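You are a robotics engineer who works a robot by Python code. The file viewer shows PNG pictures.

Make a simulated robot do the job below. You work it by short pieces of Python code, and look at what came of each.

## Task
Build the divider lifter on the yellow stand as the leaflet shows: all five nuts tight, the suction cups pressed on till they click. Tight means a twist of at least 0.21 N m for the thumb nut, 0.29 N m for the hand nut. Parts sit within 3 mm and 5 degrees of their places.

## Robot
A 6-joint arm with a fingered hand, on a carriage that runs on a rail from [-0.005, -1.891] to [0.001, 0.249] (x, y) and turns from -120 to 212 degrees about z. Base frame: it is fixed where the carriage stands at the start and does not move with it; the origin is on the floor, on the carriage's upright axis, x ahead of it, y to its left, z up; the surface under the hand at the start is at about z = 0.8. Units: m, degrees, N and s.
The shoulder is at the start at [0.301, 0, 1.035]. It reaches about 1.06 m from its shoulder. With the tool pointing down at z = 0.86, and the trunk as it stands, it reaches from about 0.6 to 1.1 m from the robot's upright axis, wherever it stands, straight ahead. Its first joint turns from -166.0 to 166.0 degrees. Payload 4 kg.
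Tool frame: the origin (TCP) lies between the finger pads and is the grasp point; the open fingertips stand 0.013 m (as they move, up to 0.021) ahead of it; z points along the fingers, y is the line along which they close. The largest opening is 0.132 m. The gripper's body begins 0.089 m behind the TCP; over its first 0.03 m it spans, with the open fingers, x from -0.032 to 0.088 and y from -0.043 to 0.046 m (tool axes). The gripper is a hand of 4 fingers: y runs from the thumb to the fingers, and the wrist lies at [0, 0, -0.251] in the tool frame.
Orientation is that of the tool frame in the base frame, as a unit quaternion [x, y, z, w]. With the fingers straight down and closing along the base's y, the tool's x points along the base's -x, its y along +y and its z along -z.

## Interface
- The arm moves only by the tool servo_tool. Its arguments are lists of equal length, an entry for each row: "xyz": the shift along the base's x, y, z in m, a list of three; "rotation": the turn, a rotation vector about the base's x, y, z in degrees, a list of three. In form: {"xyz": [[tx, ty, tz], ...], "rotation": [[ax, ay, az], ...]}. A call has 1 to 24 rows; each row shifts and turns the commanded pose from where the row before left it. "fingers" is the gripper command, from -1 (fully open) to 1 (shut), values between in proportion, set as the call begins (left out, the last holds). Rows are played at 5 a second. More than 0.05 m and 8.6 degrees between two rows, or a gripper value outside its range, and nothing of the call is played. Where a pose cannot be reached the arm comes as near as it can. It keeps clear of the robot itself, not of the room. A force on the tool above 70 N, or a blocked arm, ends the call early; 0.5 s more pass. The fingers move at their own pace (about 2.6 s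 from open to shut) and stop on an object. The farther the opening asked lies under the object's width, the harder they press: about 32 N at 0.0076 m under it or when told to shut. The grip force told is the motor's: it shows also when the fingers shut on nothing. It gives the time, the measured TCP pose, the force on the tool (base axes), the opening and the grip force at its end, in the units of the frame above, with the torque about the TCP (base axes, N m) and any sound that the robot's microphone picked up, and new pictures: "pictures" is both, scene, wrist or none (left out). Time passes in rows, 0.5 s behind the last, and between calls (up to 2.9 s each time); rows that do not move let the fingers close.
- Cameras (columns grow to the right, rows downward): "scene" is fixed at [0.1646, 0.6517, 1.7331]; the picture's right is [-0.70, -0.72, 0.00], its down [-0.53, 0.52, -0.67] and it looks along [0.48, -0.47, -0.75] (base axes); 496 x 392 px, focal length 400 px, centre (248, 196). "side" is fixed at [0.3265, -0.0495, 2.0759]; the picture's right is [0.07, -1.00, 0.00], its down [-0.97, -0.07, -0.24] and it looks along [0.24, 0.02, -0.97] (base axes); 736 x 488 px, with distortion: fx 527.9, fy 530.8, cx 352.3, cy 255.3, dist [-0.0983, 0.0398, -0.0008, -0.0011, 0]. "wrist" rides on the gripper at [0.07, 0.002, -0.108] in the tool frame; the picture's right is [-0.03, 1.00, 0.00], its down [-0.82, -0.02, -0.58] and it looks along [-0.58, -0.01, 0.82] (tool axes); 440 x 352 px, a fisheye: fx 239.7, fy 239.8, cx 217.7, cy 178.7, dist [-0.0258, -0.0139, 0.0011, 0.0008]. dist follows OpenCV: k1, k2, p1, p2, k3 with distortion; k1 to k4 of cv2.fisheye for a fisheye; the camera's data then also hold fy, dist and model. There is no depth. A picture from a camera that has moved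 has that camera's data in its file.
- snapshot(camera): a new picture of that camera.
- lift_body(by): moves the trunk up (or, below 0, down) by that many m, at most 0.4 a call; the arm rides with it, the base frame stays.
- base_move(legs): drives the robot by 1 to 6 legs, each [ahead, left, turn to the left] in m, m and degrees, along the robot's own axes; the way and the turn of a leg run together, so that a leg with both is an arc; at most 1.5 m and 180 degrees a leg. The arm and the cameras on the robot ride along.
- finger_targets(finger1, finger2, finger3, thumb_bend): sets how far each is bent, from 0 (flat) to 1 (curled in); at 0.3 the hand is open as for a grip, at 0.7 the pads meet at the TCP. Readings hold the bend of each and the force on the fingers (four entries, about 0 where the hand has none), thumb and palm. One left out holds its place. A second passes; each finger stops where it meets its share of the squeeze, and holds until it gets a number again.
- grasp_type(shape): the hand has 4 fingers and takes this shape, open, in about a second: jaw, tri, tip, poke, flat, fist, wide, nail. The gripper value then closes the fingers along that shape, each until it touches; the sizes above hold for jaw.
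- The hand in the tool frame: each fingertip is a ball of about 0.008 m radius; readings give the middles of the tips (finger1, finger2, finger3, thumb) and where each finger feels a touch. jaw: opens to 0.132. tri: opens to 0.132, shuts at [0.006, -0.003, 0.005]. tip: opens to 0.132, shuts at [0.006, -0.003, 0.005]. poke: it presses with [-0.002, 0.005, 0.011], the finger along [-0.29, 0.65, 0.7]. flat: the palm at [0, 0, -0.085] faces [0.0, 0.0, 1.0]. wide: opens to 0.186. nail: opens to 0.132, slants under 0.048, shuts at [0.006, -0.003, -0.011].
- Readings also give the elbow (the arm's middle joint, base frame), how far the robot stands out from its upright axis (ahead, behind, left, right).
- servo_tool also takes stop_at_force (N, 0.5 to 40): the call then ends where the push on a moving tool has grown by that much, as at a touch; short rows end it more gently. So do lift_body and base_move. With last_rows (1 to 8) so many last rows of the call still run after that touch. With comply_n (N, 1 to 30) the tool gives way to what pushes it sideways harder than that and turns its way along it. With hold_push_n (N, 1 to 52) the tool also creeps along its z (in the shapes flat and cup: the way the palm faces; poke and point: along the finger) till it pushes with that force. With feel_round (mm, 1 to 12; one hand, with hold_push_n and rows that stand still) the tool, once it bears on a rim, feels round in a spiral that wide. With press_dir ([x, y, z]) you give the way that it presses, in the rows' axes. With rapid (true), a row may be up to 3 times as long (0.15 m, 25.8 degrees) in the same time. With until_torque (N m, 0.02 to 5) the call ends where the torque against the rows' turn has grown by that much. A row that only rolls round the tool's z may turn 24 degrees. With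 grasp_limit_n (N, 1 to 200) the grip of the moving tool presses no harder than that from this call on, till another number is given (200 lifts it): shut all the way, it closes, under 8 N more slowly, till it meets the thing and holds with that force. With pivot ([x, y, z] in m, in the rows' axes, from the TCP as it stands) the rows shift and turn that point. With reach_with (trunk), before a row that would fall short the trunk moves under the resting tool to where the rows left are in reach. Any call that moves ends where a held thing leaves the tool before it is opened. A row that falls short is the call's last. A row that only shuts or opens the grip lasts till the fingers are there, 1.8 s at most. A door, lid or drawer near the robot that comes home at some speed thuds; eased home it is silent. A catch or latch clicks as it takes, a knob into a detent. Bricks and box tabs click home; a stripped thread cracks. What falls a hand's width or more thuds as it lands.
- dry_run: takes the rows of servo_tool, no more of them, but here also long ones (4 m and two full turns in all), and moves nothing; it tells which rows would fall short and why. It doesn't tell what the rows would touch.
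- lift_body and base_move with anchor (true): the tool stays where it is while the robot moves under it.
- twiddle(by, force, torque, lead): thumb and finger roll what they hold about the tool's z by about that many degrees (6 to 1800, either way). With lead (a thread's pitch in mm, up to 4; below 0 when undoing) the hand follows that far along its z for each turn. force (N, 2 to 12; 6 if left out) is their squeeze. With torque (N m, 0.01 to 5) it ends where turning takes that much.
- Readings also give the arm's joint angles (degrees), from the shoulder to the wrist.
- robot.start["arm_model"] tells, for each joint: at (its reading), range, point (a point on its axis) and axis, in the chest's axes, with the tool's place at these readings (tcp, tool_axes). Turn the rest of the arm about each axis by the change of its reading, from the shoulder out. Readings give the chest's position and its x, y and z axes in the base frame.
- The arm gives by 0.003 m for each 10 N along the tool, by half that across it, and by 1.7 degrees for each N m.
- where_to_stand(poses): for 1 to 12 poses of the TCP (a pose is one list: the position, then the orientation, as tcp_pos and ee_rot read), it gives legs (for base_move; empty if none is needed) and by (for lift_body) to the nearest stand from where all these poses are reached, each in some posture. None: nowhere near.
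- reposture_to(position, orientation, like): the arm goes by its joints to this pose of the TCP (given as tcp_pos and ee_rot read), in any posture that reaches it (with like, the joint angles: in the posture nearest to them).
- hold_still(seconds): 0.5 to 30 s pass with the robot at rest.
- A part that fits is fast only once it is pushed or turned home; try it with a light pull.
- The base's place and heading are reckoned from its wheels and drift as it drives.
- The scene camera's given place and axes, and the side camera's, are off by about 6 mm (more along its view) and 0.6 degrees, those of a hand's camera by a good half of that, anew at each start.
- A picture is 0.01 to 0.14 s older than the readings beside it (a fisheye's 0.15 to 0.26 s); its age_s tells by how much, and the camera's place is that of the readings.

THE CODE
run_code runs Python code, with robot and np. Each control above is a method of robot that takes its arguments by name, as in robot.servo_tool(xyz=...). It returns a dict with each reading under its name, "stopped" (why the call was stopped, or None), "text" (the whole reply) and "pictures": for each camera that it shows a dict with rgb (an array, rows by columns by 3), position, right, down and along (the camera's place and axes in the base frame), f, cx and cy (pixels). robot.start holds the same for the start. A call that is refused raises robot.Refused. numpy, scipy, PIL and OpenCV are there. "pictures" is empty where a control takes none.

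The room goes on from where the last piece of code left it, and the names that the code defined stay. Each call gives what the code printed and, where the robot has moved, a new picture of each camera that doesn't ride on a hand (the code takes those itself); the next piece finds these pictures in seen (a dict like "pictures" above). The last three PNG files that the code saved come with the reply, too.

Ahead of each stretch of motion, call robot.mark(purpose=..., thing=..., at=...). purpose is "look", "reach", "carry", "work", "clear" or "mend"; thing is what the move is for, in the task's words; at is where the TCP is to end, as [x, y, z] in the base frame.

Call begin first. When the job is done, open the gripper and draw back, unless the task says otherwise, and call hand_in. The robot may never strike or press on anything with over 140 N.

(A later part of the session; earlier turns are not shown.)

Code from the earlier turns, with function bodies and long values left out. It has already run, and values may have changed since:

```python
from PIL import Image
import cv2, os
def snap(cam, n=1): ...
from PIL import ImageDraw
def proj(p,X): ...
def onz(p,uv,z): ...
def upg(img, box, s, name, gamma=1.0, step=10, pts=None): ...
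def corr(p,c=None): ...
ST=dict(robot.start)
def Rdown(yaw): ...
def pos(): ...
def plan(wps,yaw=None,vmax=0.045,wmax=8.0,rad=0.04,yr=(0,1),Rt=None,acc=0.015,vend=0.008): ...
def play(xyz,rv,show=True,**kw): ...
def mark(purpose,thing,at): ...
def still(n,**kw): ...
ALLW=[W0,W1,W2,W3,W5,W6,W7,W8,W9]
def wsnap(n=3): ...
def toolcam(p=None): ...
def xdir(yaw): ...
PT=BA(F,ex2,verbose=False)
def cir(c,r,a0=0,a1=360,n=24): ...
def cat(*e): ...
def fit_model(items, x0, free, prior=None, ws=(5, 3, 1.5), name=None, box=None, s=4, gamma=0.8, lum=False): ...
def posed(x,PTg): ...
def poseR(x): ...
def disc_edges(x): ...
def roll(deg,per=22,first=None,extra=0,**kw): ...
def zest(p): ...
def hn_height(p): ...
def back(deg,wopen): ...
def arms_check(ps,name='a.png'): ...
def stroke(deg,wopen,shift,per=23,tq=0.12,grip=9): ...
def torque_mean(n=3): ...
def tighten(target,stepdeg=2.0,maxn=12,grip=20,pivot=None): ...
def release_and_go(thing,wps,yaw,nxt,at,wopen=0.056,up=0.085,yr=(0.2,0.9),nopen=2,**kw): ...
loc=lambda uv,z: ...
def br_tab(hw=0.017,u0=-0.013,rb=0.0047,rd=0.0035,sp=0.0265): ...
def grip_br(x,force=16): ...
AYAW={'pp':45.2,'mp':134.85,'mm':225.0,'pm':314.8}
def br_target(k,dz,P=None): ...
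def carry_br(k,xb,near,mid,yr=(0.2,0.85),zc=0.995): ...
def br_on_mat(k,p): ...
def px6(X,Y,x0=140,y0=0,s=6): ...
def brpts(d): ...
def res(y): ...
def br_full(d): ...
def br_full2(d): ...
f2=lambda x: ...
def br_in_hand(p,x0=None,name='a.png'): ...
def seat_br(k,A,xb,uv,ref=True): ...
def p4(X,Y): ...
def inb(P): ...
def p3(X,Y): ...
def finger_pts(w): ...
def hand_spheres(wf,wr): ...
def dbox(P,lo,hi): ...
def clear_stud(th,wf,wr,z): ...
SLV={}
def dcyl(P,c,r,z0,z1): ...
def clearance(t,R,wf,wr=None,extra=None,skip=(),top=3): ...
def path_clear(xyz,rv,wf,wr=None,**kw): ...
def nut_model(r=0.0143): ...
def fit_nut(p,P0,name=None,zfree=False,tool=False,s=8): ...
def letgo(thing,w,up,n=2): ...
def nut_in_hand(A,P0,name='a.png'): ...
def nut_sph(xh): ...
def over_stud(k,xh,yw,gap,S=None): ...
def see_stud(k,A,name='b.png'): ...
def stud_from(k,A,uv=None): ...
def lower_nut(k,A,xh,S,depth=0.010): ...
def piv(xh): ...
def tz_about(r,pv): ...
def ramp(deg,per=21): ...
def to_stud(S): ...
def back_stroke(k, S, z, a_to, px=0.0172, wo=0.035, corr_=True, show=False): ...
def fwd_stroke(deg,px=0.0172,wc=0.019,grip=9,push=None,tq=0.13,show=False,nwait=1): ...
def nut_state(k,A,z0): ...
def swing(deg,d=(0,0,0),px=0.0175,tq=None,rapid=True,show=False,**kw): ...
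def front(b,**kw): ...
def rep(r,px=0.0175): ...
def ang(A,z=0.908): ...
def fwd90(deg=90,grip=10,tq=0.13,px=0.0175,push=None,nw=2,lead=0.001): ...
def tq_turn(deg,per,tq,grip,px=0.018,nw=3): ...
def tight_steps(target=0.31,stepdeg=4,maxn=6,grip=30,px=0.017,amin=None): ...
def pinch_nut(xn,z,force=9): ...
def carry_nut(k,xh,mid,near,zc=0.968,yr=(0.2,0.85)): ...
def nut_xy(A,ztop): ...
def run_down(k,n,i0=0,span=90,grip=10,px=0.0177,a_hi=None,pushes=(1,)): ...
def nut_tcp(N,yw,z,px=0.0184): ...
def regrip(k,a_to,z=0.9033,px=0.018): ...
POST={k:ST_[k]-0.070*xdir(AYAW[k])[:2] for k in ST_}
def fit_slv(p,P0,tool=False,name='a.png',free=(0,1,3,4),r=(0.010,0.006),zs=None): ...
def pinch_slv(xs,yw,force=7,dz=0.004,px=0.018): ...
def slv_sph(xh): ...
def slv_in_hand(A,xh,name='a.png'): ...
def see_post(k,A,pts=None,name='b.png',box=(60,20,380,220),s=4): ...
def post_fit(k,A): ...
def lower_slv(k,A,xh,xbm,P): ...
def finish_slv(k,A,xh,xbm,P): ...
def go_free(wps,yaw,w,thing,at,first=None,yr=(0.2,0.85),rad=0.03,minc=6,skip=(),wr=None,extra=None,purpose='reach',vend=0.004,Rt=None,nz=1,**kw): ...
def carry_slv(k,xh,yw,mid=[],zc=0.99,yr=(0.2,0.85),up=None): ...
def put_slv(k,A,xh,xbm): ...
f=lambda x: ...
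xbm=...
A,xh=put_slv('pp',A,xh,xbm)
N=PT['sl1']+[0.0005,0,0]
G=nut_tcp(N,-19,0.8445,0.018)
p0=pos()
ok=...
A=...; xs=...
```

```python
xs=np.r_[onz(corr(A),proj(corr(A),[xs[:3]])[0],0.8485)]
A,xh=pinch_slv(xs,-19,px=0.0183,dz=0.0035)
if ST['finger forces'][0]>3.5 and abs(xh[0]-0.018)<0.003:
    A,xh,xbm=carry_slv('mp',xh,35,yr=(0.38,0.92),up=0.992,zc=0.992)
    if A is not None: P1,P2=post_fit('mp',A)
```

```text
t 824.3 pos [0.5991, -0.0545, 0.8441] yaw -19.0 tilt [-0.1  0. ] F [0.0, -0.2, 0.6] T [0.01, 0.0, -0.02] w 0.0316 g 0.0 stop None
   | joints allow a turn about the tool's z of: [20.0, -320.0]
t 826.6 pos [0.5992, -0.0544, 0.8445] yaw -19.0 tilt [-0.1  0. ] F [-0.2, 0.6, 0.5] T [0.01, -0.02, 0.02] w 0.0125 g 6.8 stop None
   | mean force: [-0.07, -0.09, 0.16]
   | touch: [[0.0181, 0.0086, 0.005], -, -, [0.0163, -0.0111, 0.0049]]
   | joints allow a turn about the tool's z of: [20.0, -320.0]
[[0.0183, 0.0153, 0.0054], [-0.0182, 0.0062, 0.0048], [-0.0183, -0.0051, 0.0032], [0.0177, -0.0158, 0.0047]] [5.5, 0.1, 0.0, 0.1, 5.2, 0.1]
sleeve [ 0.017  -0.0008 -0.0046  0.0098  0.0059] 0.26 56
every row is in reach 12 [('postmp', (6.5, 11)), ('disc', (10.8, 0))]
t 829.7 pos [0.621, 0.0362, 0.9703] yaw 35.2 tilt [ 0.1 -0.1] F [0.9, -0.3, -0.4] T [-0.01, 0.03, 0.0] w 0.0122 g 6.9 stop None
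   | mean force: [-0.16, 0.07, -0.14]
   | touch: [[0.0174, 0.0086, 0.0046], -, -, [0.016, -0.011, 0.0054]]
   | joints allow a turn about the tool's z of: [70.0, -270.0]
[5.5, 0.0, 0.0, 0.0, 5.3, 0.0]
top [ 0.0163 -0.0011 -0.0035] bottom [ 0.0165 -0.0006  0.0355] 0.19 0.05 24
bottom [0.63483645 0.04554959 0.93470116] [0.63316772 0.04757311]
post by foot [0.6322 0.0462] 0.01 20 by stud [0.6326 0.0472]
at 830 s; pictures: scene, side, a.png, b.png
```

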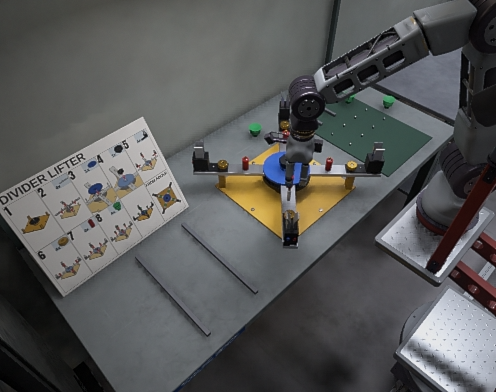

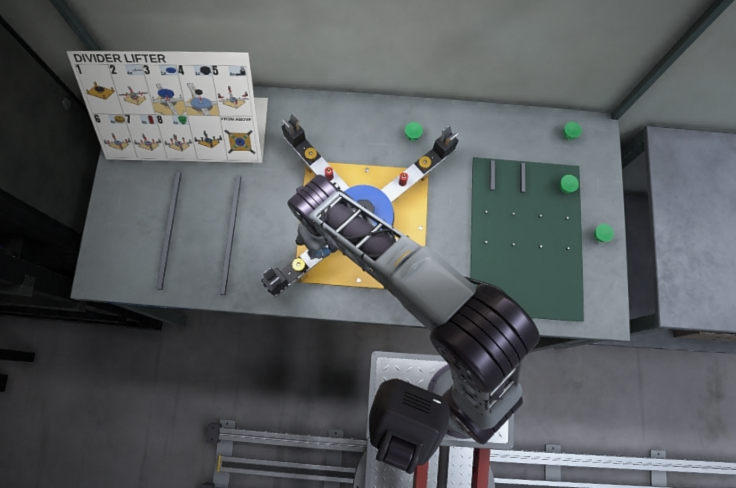

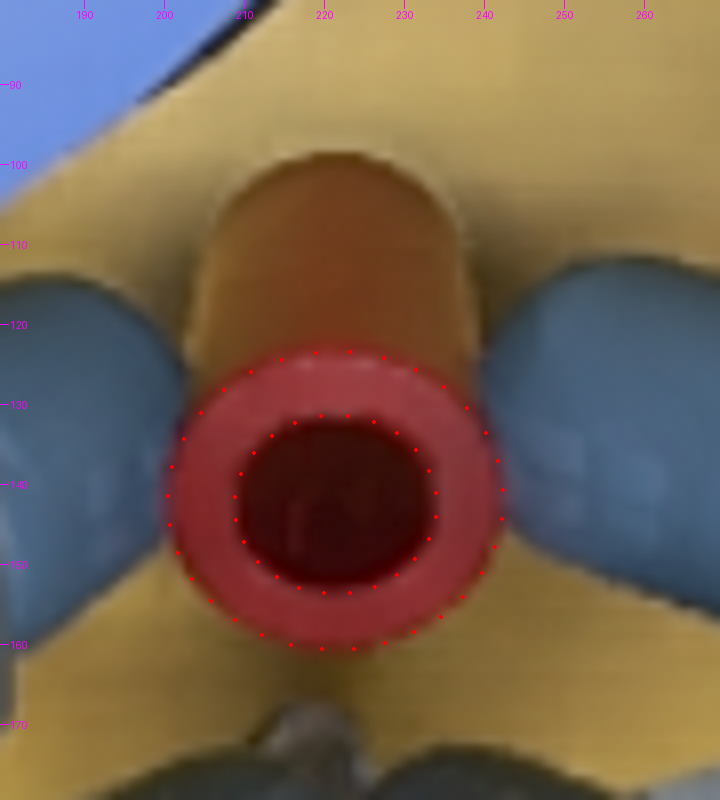

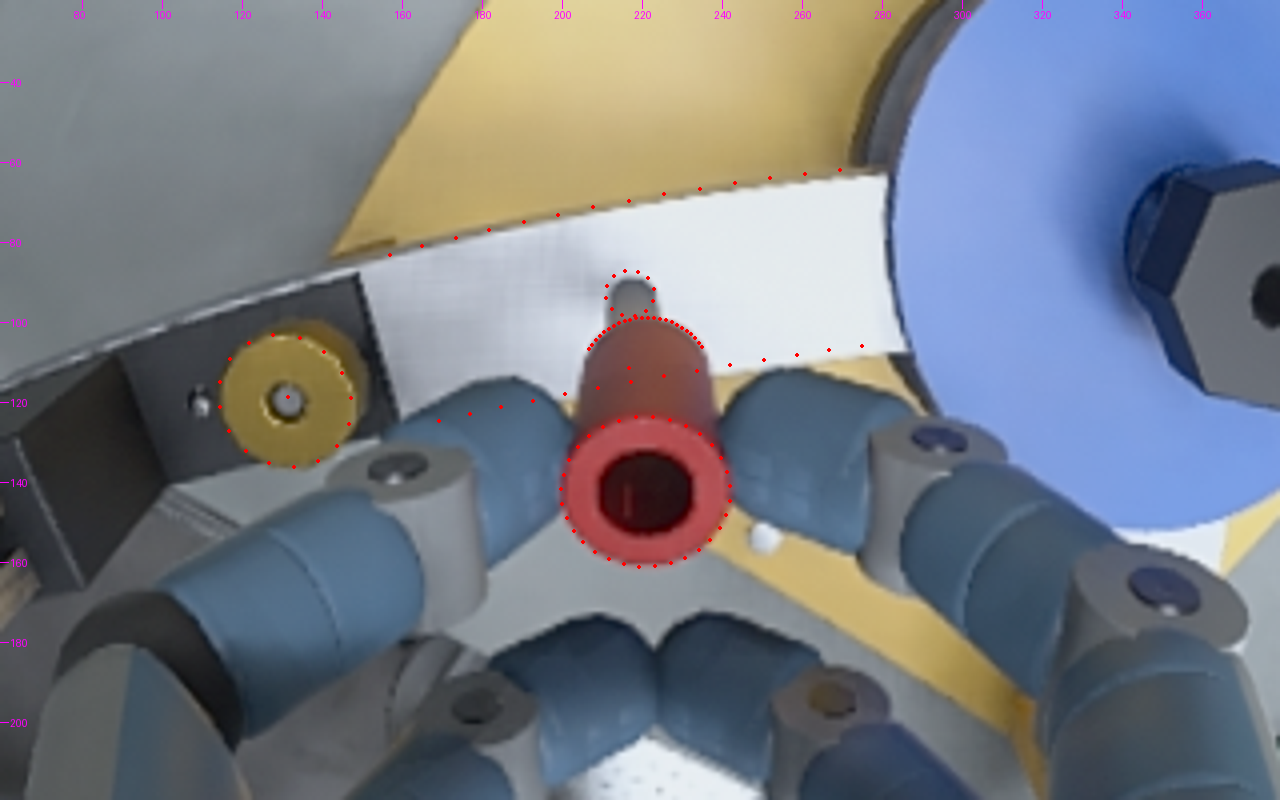

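```python
A,xh=put_slv('mp',A,xh,xbm)
SLV['mp']=1
# pictures of the cups from the side
ims=[]
CP={'cup1':np.array([0.9722,-0.157,0.8005]),'cup2':np.array([1.0096,-0.5782,0.8005]),'cup3':np.array([0.8565,-0.562,0.8065]),'cup4':np.array([0.7344,-0.6485,0.8005])}
cand=[]
for i,p in enumerate(ALLW):
    for k,c in CP.items():
        pc=corr(p); d=c+[0,0,0.018]-pc['position']; dist=np.linalg.norm(d); el=np.degrees(np.arcsin(-d[2]/dist))
        if d@pc['along']/dist<0.55: continue
        uv=proj(pc,[c+[0,0,0.018]])[0]
        if 20<uv[0]<420 and 20<uv[1]<330 and dist<0.32 and el<50: cand.append((round(dist,3),round(el),i,k,np.round(uv).astype(int).tolist()))
for c in sorted(cand)[:25]: print(c)
```

```text
post by foot [0.6322 0.0462] 0.01 20 by stud [0.6326 0.0472]
shift [-0.0025  0.001   0.    ] height 0.05270116414498516
t 833.4 pos [0.6187, 0.0381, 0.9175] yaw 35.0 tilt [ 0.1 -0.1] F [0.9, 0.2, 0.9] T [0.03, 0.02, -0.06] w 0.0115 g 7.0 stop None
   | touch: [[0.0176, 0.0092, 0.0044], -, -, [0.0159, -0.0103, 0.0049]]
   | joints allow a turn about the tool's z of: [70.0, -270.0]
top [ 0.0163 -0.0005 -0.0031] bottom [ 0.016  -0.0003  0.0359] 0.22 0.09 24
top [0.63123342 0.04698645 0.92076238] [5.4, 0.1, 0.0, 0.0, 4.3, 0.1]
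(0.162, 49, 16, 'cup1', [385, 101])
(0.165, 47, 216, 'cup1', [387, 112])
(0.188, 43, 63, 'cup4', [55, 151])
(0.194, 38, 17, 'cup1', [175, 242])
(0.211, 29, 180, 'cup2', [236, 284])
(0.227, 25, 180, 'cup3', [64, 258])
(0.227, 35, 179, 'cup2', [235, 259])
(0.24, 28, 51, 'cup3', [322, 271])
(0.24, 31, 179, 'cup3', [76, 235])
(0.258, 28, 212, 'cup3', [189, 286])
(0.267, 29, 76, 'cup4', [98, 259])
(0.271, 34, 211, 'cup3', [178, 260])
(0.275, 27, 206, 'cup3', [64, 250])
(0.276, 21, 2, 'cup1', [409, 252])
(0.277, 23, 3, 'cup1', [405, 248])
(0.28, 33, 205, 'cup3', [33, 192])
(0.293, 34, 34, 'cup1', [305, 239])
(0.296, 25, 63, 'cup3', [70, 264])
(0.3, 23, 51, 'cup4', [199, 308])
(0.304, 46, 50, 'cup3', [300, 198])
(0.305, 33, 5, 'cup1', [400, 195])
(0.305, 37, 33, 'cup1', [302, 228])
(0.307, 23, 76, 'cup3', [215, 306])
(0.313, 32, 4, 'cup1', [413, 184])
at 833 s; pictures: scene, side, b.png
```

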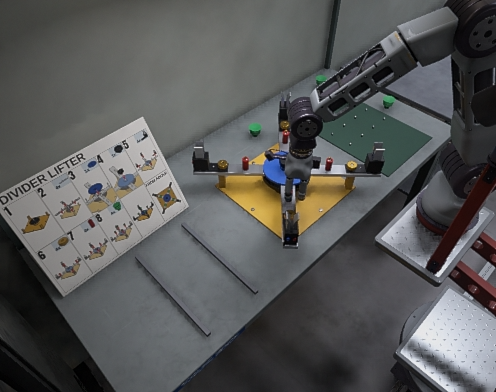

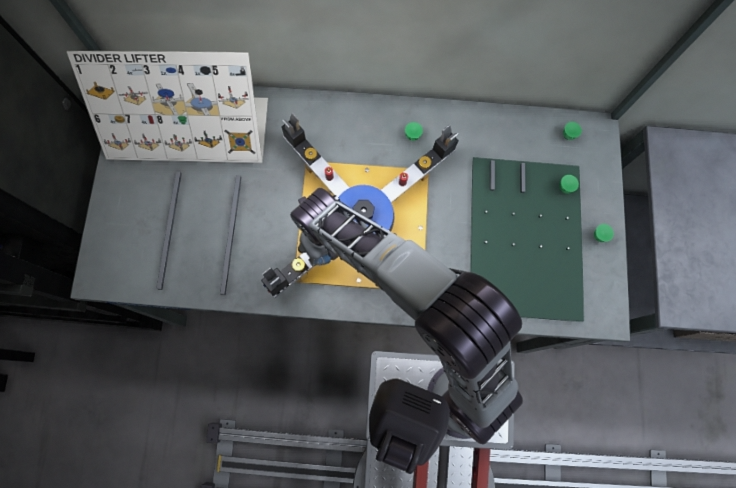

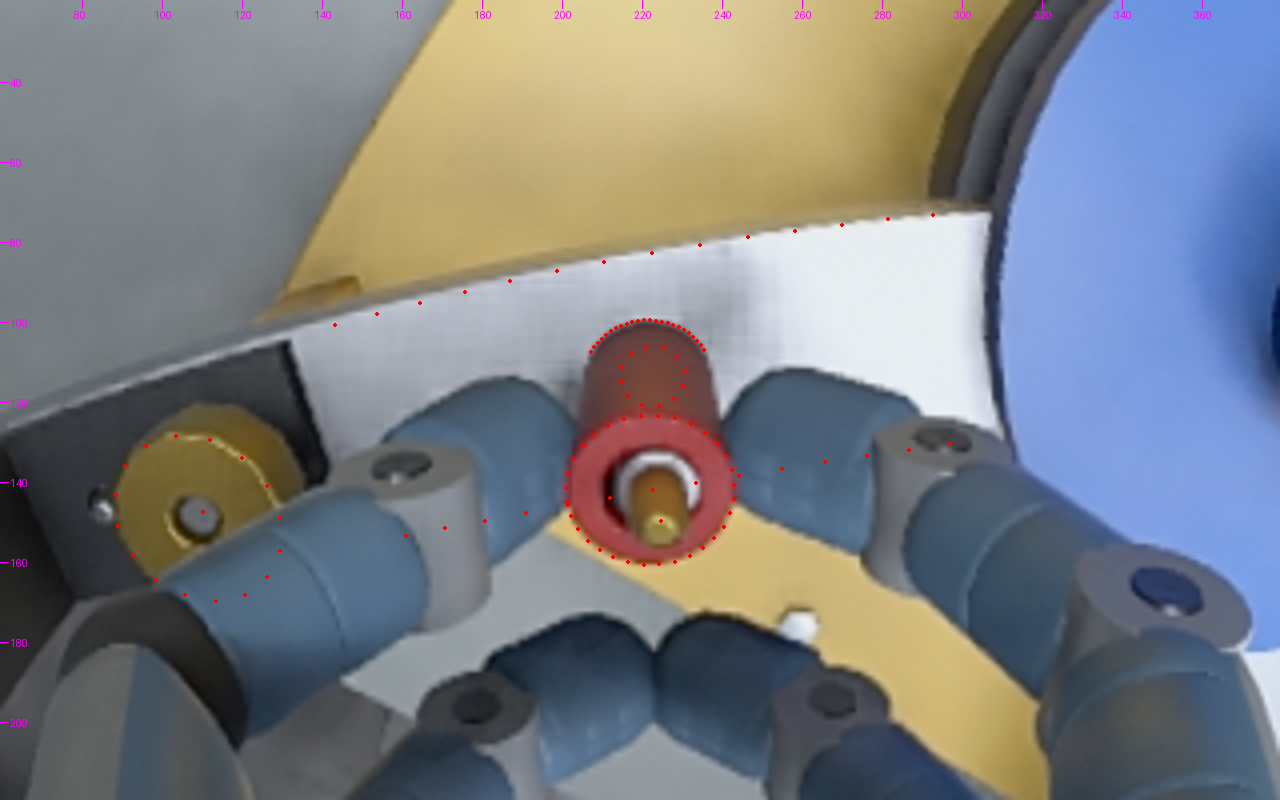

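```python
def rectify(p,c,s=8000,W=0.035,z0=-0.015,z1=0.055):
    pc=corr(p); d=c-pc['position']; d[2]=0; d/=np.linalg.norm(d); e=np.array([d[1],-d[0],0])
    r=np.arange(-W,W,1/s); z=np.arange(z1,z0,-1/s); RR,ZZ=np.meshgrid(r,z)
    P=c+RR.reshape(-1,1)*e+ZZ.reshape(-1,1)*np.array([0,0,1]); uv=proj(pc,P).astype(np.float32).reshape(*RR.shape,2)
    im=cv2.remap(p['rgb'],uv[...,0],uv[...,1],cv2.INTER_CUBIC); im=Image.fromarray((255*(im/255.)**0.6).astype(np.uint8)); dr=ImageDraw.Draw(im)
    for zz in range(0,45,5): y=(z1-zz/1000)*s; dr.line([(0,y),(14,y)],fill=(255,0,255)); dr.text((16,y-5),str(zz),fill=(255,0,255)); dr.ellipse([W*s-1,y-1,W*s+1,y+1],fill=(255,0,0))
    for rr in range(-25,30,5): x=(W+rr/1000)*s; dr.line([(x,0),(x,10)],fill=(255,0,255)); dr.text((x-6,11),str(rr),fill=(255,0,255))
    return np.array(im)
L=[(180,'cup2'),(179,'cup2'),(17,'cup1'),(51,'cup3'),(76,'cup4'),(2,'cup1')]
ims=[rectify(ALLW[i],CP[k].copy(),s=6500) for i,k in L]
Image.fromarray(np.concatenate([np.concatenate(ims[:3],1),np.concatenate(ims[3:],1)],0)).save('a.png')
S2=snap('scene',4); upg(S2['rgb'],(70,195,150,270),11,'b.png',0.8)
S3=snap('side',4); upg(S3['rgb'],(150,105,265,165),10,'c.png',0.9)
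```

```text
at 833 s; pictures: a.png, b.png, c.png
```

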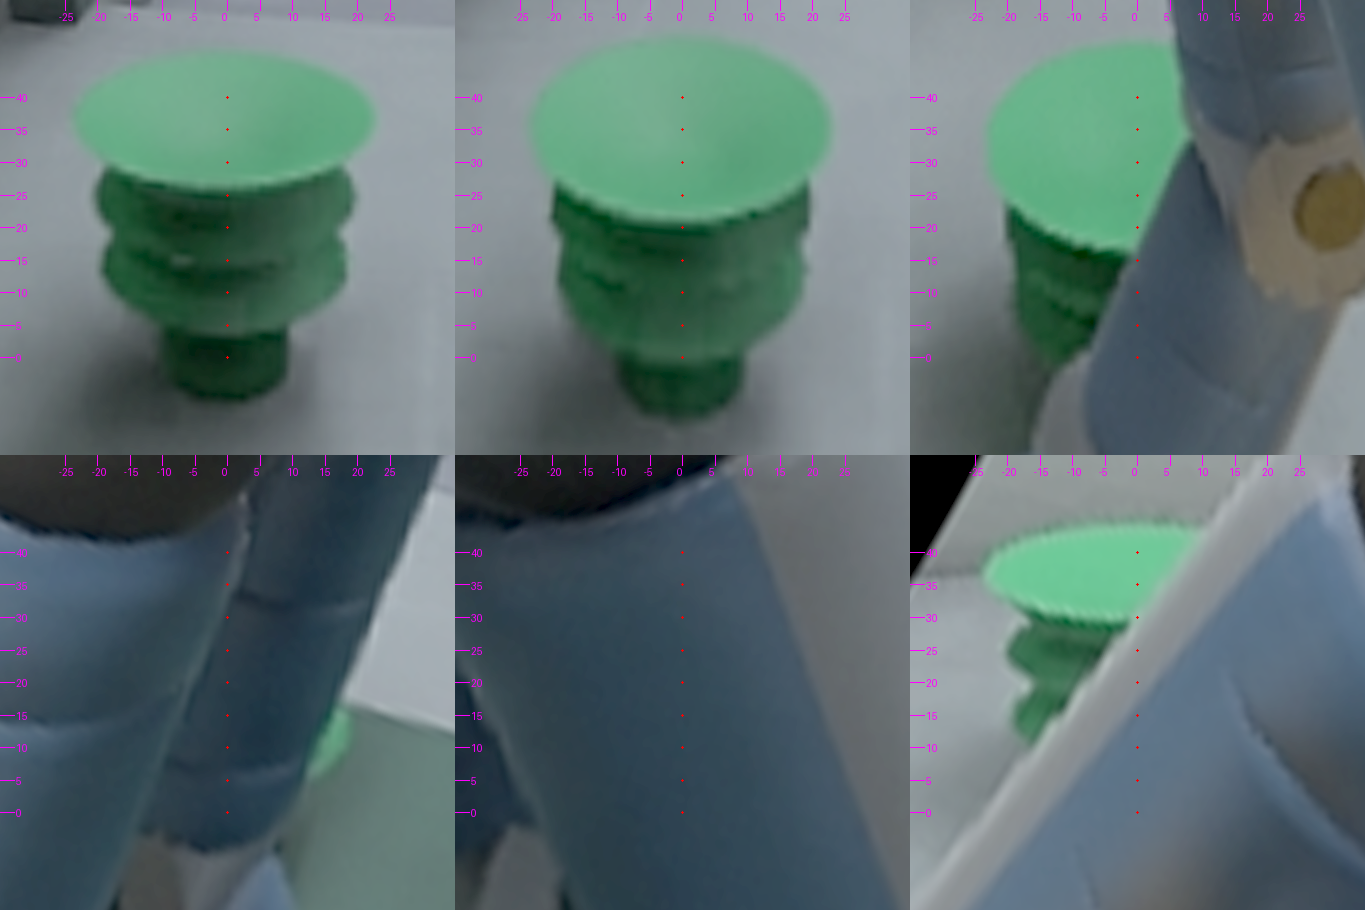

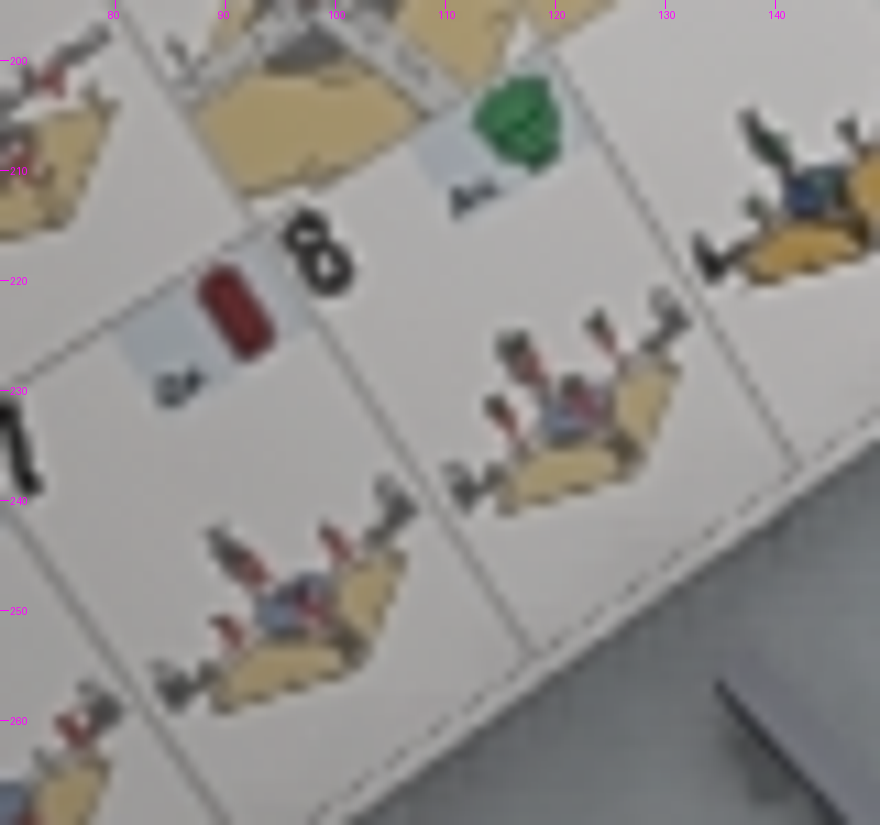

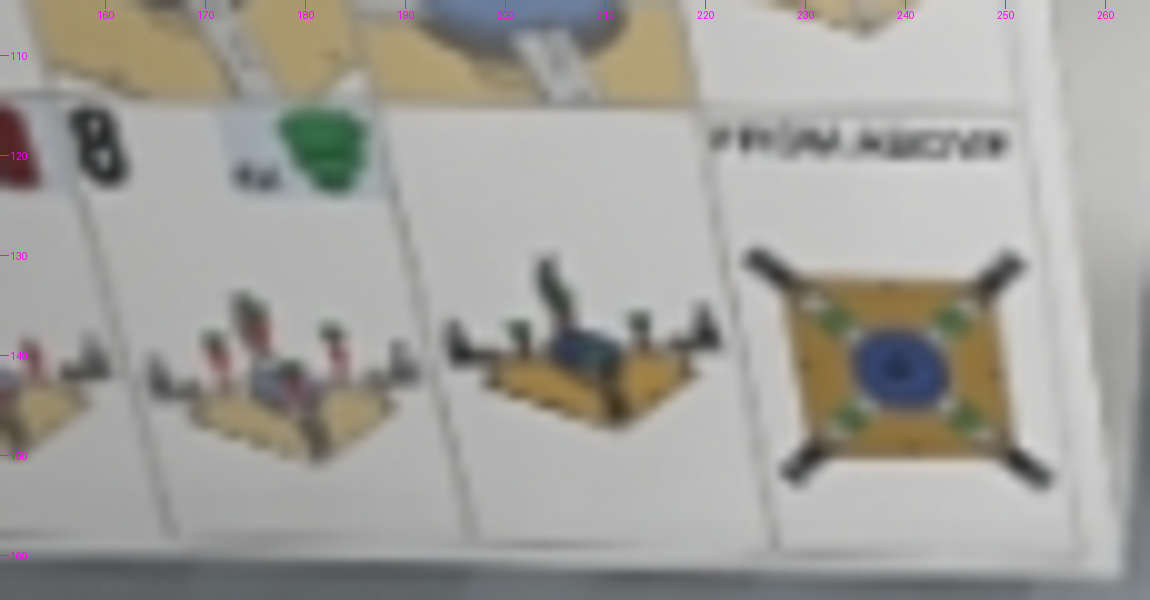

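```python
def green_init(p,P0,tool=False):
    pc=toolcam(p) if tool else corr(p); im=p['rgb'].astype(float); uv=proj(pc,[P0])[0]
    Y,X=np.mgrid[0:352,0:440]; m=(im[...,1]>1.18*im[...,0])&(im[...,1]>1.1*im[...,2])&(im[...,1]>0.8*np.percentile(im[...,1][np.hypot(X-uv[0],Y-uv[1])<15],50))&(np.hypot(X-uv[0],Y-uv[1])<60)
    return onz(pc,np.c_[X[m],Y[m]],P0[2]).mean(0)
def fit_cup(p,P0,name='a.png'):
    pc=corr(p); P0=np.array(P0,float)
    f=lambda x: cir(x[:3],x[3],n=60)
    x,sd,e,n=fit_model([(pc,f)],[*P0,0.023],[0,1],ws=(8,5,3))
    x,sd,e,n=fit_model([(pc,f)],x,[0,1,3],ws=(2.5,1.5),name=name,box=(130,60,320,220),s=5)
    print('cup',np.round(x,4),round(e,2),n); return x
C=CP['cup1']+[0,0,0.037]; G=C-[0,0,0.002]; p0=pos()
ok=go_free([[p0[0],p0[1],0.972],[0.86,-0.07,0.972],[0.955,-0.12,0.955],G+[0,0,0.075],G+[0,0,0.034]],40,0.05,'suction cup',G,first=letgo('red sleeve',0.05,0.05),yr=(0.2,0.7),skip=('slvmp',),minc=6,rad=0.035,nz=2)
if ok:
    A=wsnap(4); xc=fit_cup(A,C); upg(A['rgb'],(0,0,440,352),2,'b.png',0.7,step=20)
```

```text
every row is in reach 15 [('nutmp', (19.0, 0)), ('postmp', (19.9, 0)), ('jawpm', (27.6, 14)), ('hn', (38.0, 3))]
t 835.2 pos [0.6186, 0.0381, 0.9176] yaw 35.2 tilt [ 0.1 -0.1] F [0.3, 0.8, -0.2] T [0.01, 0.03, -0.02] w 0.0498 g 0.1 stop None
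   | mean force: [0.24, -0.19, 0.04]
   | joints allow a turn about the tool's z of: [70.0, -270.0]
[0.0, 0.0, 0.1, 0.0, 0.0, 0.0]
t 838.7 pos [0.9713, -0.1575, 0.8687] yaw 40.0 tilt [ 0.  -0.1] F [-0.2, -0.3, 0.8] T [-0.01, 0.0, 0.01] w 0.0496 g 0.0 stop None
   | mean force: [-0.28, 0.06, -0.14]
   | joints allow a turn about the tool's z of: [110.0, -230.0]
cup [ 0.9709 -0.1584  0.8375  0.0232] 0.11 60
at 839 s; pictures: scene, side, a.png, b.png
```

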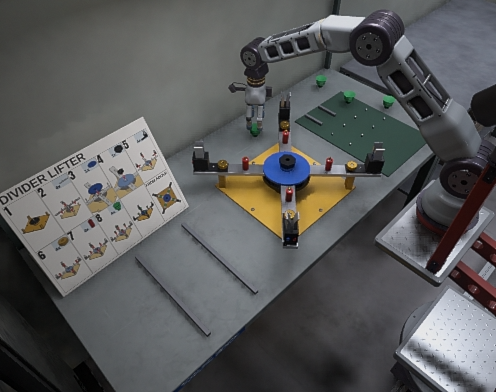

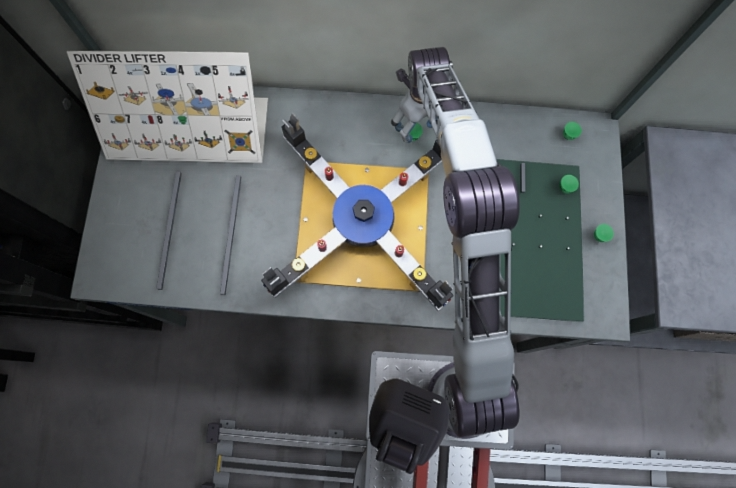

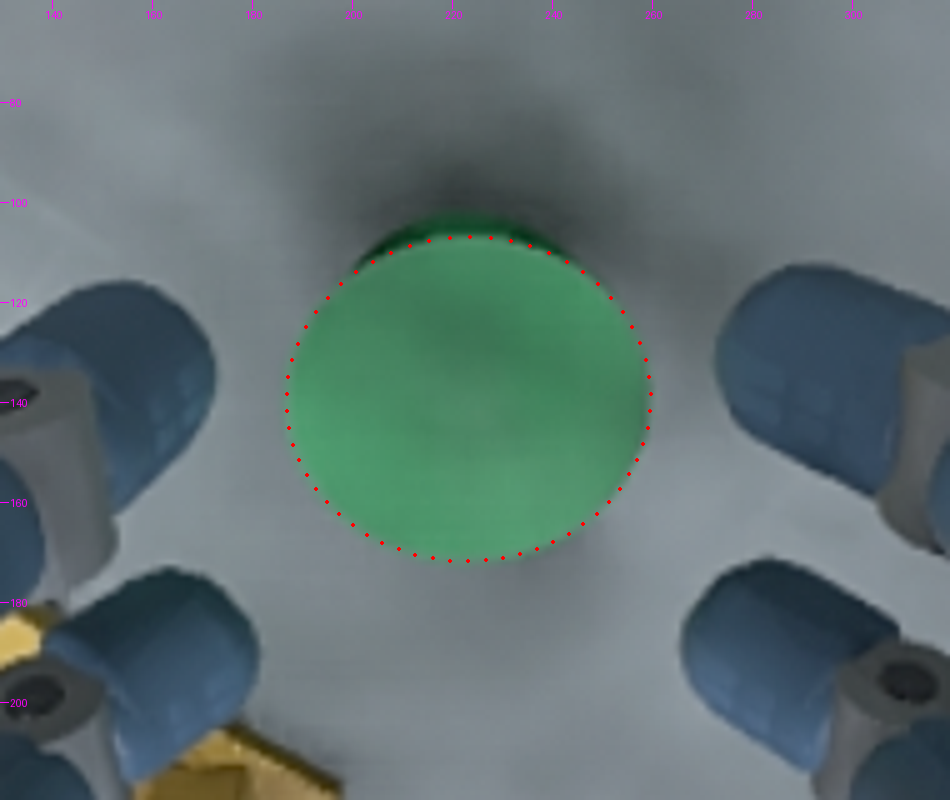

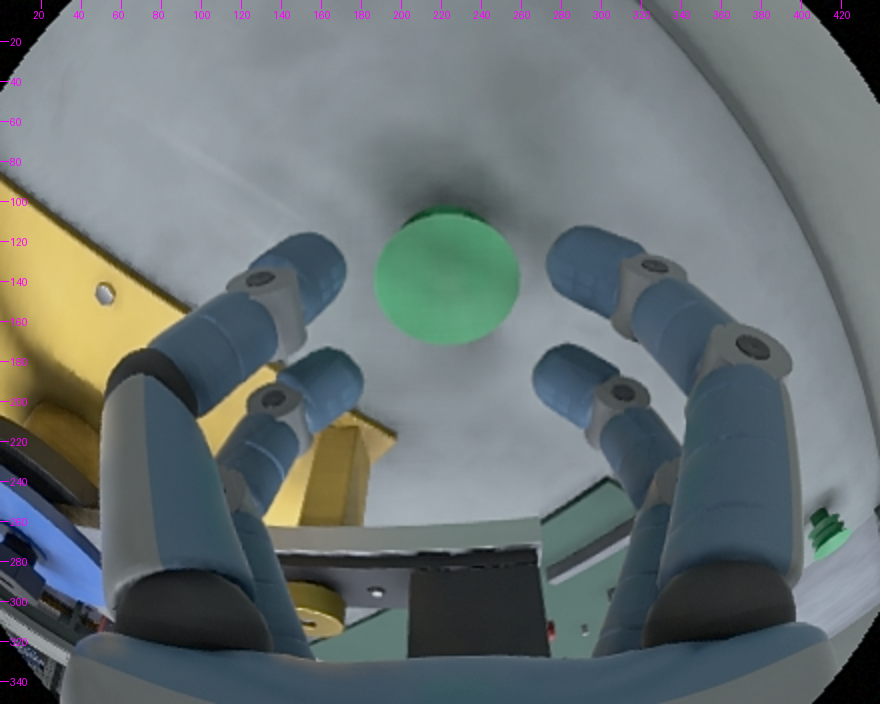

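```python
def cup_in_hand(A,x0,name='a.png'):
    tc=toolcam(A); z0=x0[2]
    f=lambda x: posed(x,cat(cir((0,0,0),0.0231,-32,32,n=18),cir((0,0,0),0.0231,62,118,n=14),cir((0,0,0),0.0231,-118,-62,n=14),cir((0,0,0),0.0231,140,220,n=22)))
    x,sd,e,n=fit_model([(tc,f)],np.r_[x0[:3],0,x0[4:6] if len(x0)>4 else [0,0]],[0,1,2,4,5],ws=(6,3,2,1.5),name=name,box=(140,80,310,230),s=6,prior=lambda y:[(y[2]-z0)/0.002])
    print('cup in tool',np.round(x[:3],4),np.round(np.degrees(x[4:6]),1),np.round(sd[:3]*1000,2),np.round(np.degrees(sd[4:6]),1),round(e,2),n); return x
def grip_cup(xc,yw,force=12,dz=0.002):
    G=np.r_[xc[:2]-(Rdown(yw).as_matrix()@[0,0.0005,0])[:2],xc[2]-dz]; mark('reach','suction cup',G)
    print(clearance(G,Rdown(yw),0.05))
    xyz,rv=plan([G+[0,0,0.016],G],yaw=yw,yr=(0,0.5),vmax=0.011,vend=0.002,rad=0.005,wmax=7); r=play(xyz,rv)
    if r['stopped']: return None,None
    still(4,fingers=1,grasp_limit_n=force); print(ST['fingertips'],ST['finger forces'])
    A=wsnap(4); P0=A['R'].T@(xc[:3]-A['tcp'])
    return A,cup_in_hand(A,P0)
A,xh=grip_cup(xc,40)
```

```text
[(22.5, 'jawpm'), (30.1, 'blockpm'), (42.4, 'armpm')]
t 840.0 pos [0.9706, -0.1582, 0.8359] yaw 40.0 tilt [ 0.  -0.1] F [1.0, 0.3, -1.1] T [0.02, 0.0, -0.01] w 0.0496 g 0.0 stop None
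   | joints allow a turn about the tool's z of: [110.0, -230.0]
t 842.0 pos [0.9705, -0.1583, 0.8358] yaw 40.0 tilt [ 0.  -0.1] F [-0.5, -0.3, -0.7] T [-0.01, -0.01, -0.01] w 0.021 g 7.9 stop None
   | mean force: [0.12, -0.11, 0.12]
   | touch: [[0.0153, 0.0148, 0.0037], [-0.015, 0.0127, 0.0071], [-0.0147, -0.0143, 0.0038], [0.0171, -0.0132, 0.0036]]
   | joints allow a turn about the tool's z of: [110.0, -230.0]
[[0.0179, 0.019, 0.0049], [-0.0183, 0.0156, 0.0037], [-0.0182, -0.0175, 0.0046], [0.0188, -0.0152, 0.0048]] [10.0, 5.4, 10.0, 0.0, 5.0, 0.0]
cup in tool [ 0.0002  0.0001 -0.0045] [0.9 0.1] [0.12 0.05 0.19] [0.2 0.3] 0.18 61
at 842 s; pictures: scene, side, a.png
```

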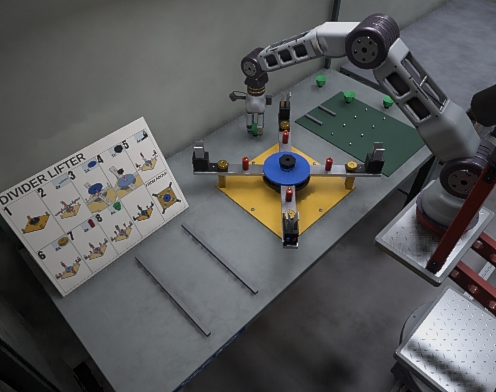

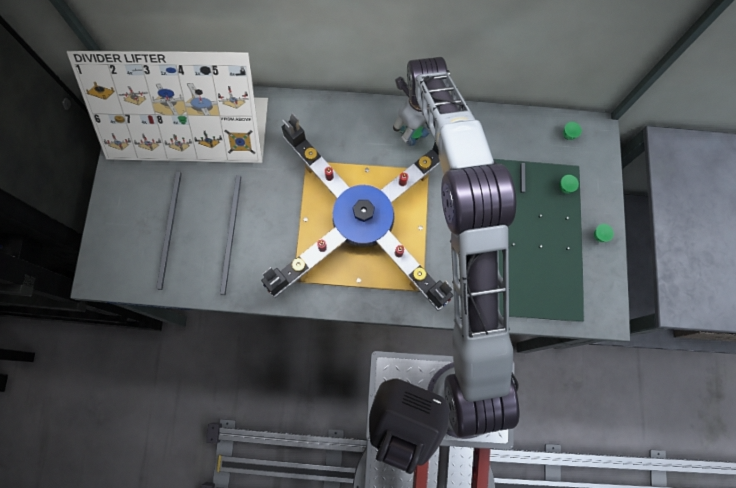

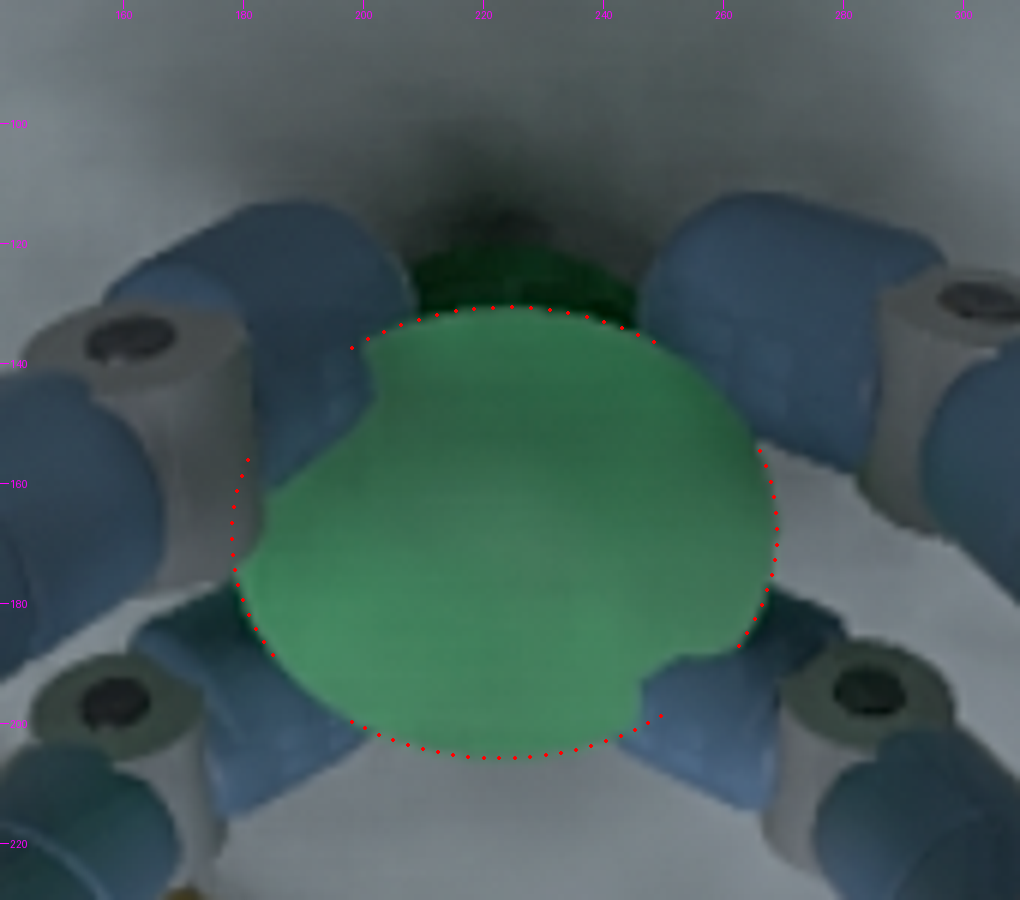

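```python
CH=0.037
def cup_sph(xh): return np.array([[xh[0],xh[1],xh[2]+0.013,0.022],[xh[0],xh[1],xh[2]+0.027,0.0105]])
def cup_bottom(xh): return xh[:3]+poseR(xh)@[0,0,CH]
def post_from(k,A,name='b.png'):
    pc=corr(A); c=pc['position']; a=np.degrees(np.arctan2(c[1]-POST[k][1],c[0]-POST[k][0]))
    x,sd,e,n=fit_model([(pc,lambda y: cir(y[:3],0.010,a-70,a+70,n=24))],np.r_[POST[k],0.882],[0,1],ws=(5,2.5,1.5))
    y,sd,e2,n2=fit_model([(pc,lambda y: cat(cir(y[:3],0.0143,n=36),cir(y[:3],0.0046,n=16)))],np.r_[POST[k]+0.070*xdir(AYAW[k])[:2],0.904],[0,1],ws=(5,3,1.5))
    S=y[:2]-0.070*xdir(AYAW[k])[:2]
    print('post by sleeve',np.round(x[:2],4),round(e,2),n,'by nut',np.round(S,4),round(e2,2),n2,'before',np.round(POST[k],4))
    upg(A['rgb'],(100,0,340,230),4,name,0.7,step=20,pts=proj(pc,np.r_[cir(x,0.010,a-70,a+70,n=16)[0],cir(y,0.0143,n=24)[0]]))
    return x[:2],S
def carry_cup(k,xh,yw,mid=[],zc=0.985,yr=(0.2,0.85),up=None,grip=16):
    T=np.r_[POST[k],0.931+0.007]-Rdown(yw).as_matrix()@cup_bottom(xh); p0=pos()
    ok=go_free([[p0[0],p0[1],up or zc-0.01]]+mid+[[T[0],T[1],zc],T],yw,0.024,'suction cup',T-[0,0,0.017],extra=cup_sph(xh),purpose='carry',rad=0.04,vend=0.003,minc=4,yr=yr,nz=3,fingers=1,grasp_limit_n=grip)
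    if not ok: return None,xh
    print(ST['finger forces']); A=wsnap(4); xh=cup_in_hand(A,xh); post_from(k,A); print('bottom',A['tcp']+A['R']@cup_bottom(xh))
    return A,xh
A,xh=carry_cup('pp',xh,45)
```

```text
every row is in reach 12 [('postpp', (8.5, 11)), ('jawpm', (22.5, 0)), ('blockpm', (47.6, 2)), ('slvpp', (63.6, 7))]
t 845.1 pos [0.8105, 0.0454, 0.9701] yaw 44.8 tilt [-0.2  0.4] F [-0.5, 0.5, -0.1] T [0.01, 0.01, 0.02] w 0.0212 g 11.1 stop None
   | mean force: [0.01, 0.15, -0.09]
   | touch: [[0.0146, 0.0155, 0.0039], [-0.0155, 0.0126, 0.0076], [-0.0147, -0.0132, 0.004], [0.0171, -0.0126, 0.0036]]
   | joints allow a turn about the tool's z of: [90.0, -250.0]
[13.7, 6.4, 14.0, 0.0, 6.6, 0.0]
cup in tool [ 0.0002  0.0001 -0.0049] [1.5 1.1] [0.12 0.05 0.19] [0.2 0.3] 0.11 64
post by sleeve [0.8088 0.0463] 0.13 22 by nut [0.8094 0.0451] 0.23 45 before [0.809  0.0467]
bottom [0.81116748 0.04766301 0.93891442]
at 845 s; pictures: scene, side, a.png, b.png
```

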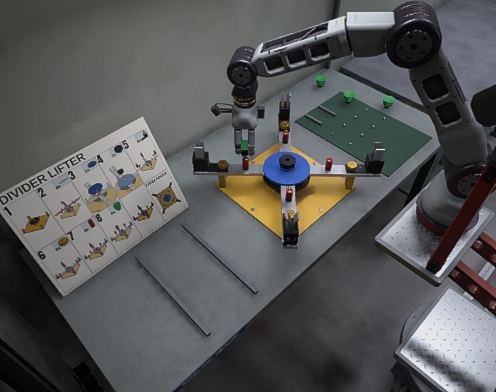

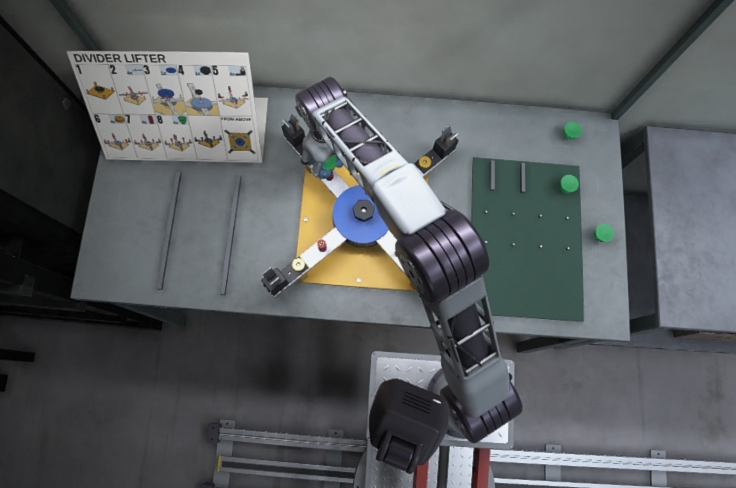

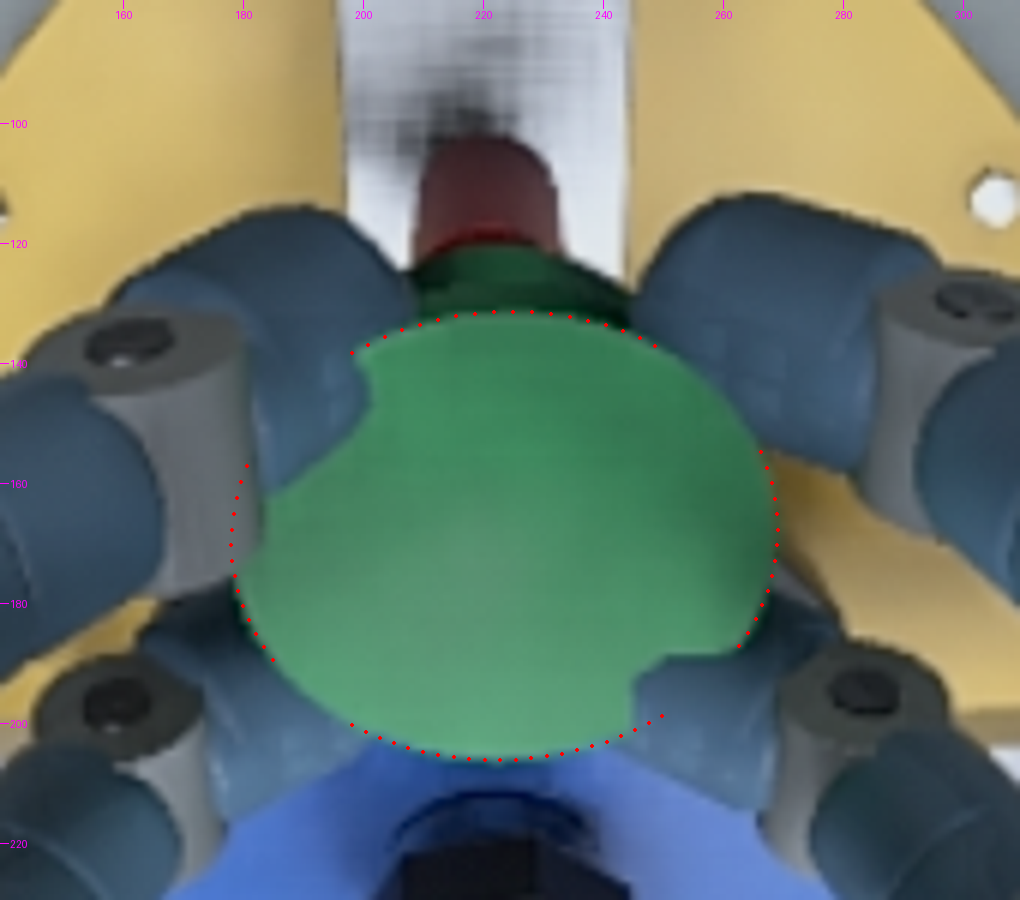

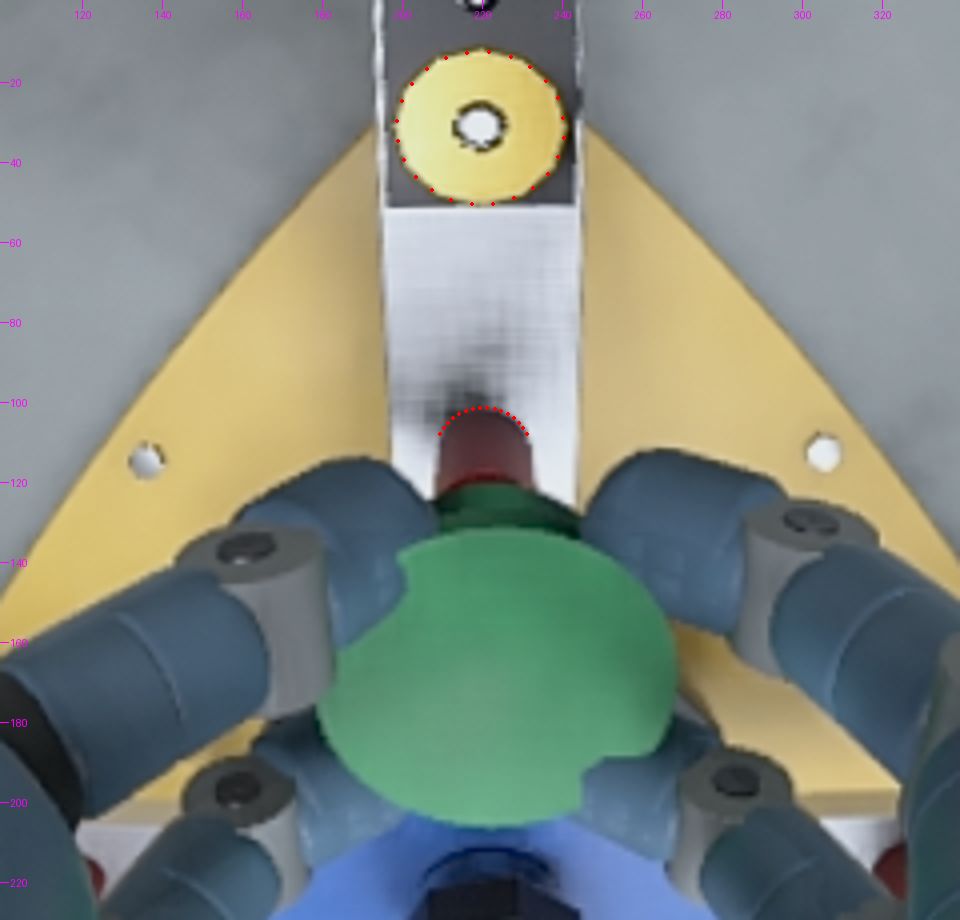

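```python
def cup_w(A,xh,k_=0.6):
    y=xh.copy(); y[4:6]*=k_; return A['tcp']+A['R']@cup_bottom(y)
def lower_cup(k,A,xh):
    P1,P2=post_from(k,A); P=(P1+P2)/2; B=cup_w(A,xh); d=np.r_[P-B[:2],0]; gap=B[2]-0.931; print('shift',np.round(d,4),'gap',gap)
    mark('carry','suction cup',pos()+d-[0,0,gap+0.005])
    xyz=[d*0.6-[0,0,(gap-0.003)*0.4],d*0.4-[0,0,(gap-0.003)*0.6],[0,0,-0.0015]]+[[0,0,-0.0015]]*9
    r=play(xyz,np.zeros((len(xyz),3)),stop_at_force=4)
    B=wsnap(4); xh=cup_in_hand(B,xh); post_from(k,B); print('bottom',cup_w(B,xh),ST['finger forces'])
    return B,xh
A,xh=lower_cup('pp',A,xh)
```

```text
post by sleeve [0.8088 0.0463] 0.13 22 by nut [0.8094 0.0451] 0.23 45 before [0.809  0.0467]
shift [-0.002  -0.0015  0.    ] gap 0.007897680062041168
t 847.8 pos [0.808, 0.0458, 0.9557] yaw 44.8 tilt [-0.1  0.2] F [0.7, 0.5, -1.0] T [-0.12, 0.0, -0.01] w 0.0209 g 15.4 stop stopped in row 11: the force on the tool changed by as much as was asked; the commanded pose now lies on the row's line, as far along as the tool got
   | touch: [[0.0153, 0.0153, 0.0027], [-0.0138, 0.0124, 0.0105], [-0.0161, -0.0127, 0.0025], [0.0172, -0.0131, 0.003]]
   | joints allow a turn about the tool's z of: [90.0, -250.0]
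   | heard: snap
   | stopped in row 11: the force on the tool changed by as much as was asked; the commanded pose now lies on the row's line, as far along as the tool got
cup in tool [ 0.0005 -0.0001 -0.0053] [-0.3  0.1] [0.13 0.06 0.2 ] [0.2 0.3] 0.17 63
post by sleeve [0.8087 0.0496] 0.49 21 by nut [0.809  0.0456] 0.27 50 before [0.809  0.0467]
bottom [0.808044   0.04599939 0.92385625] [18.6, 11.0, 17.7, 0.1, 9.6, 0.0]
at 848 s; pictures: scene, side, a.png, b.png
```

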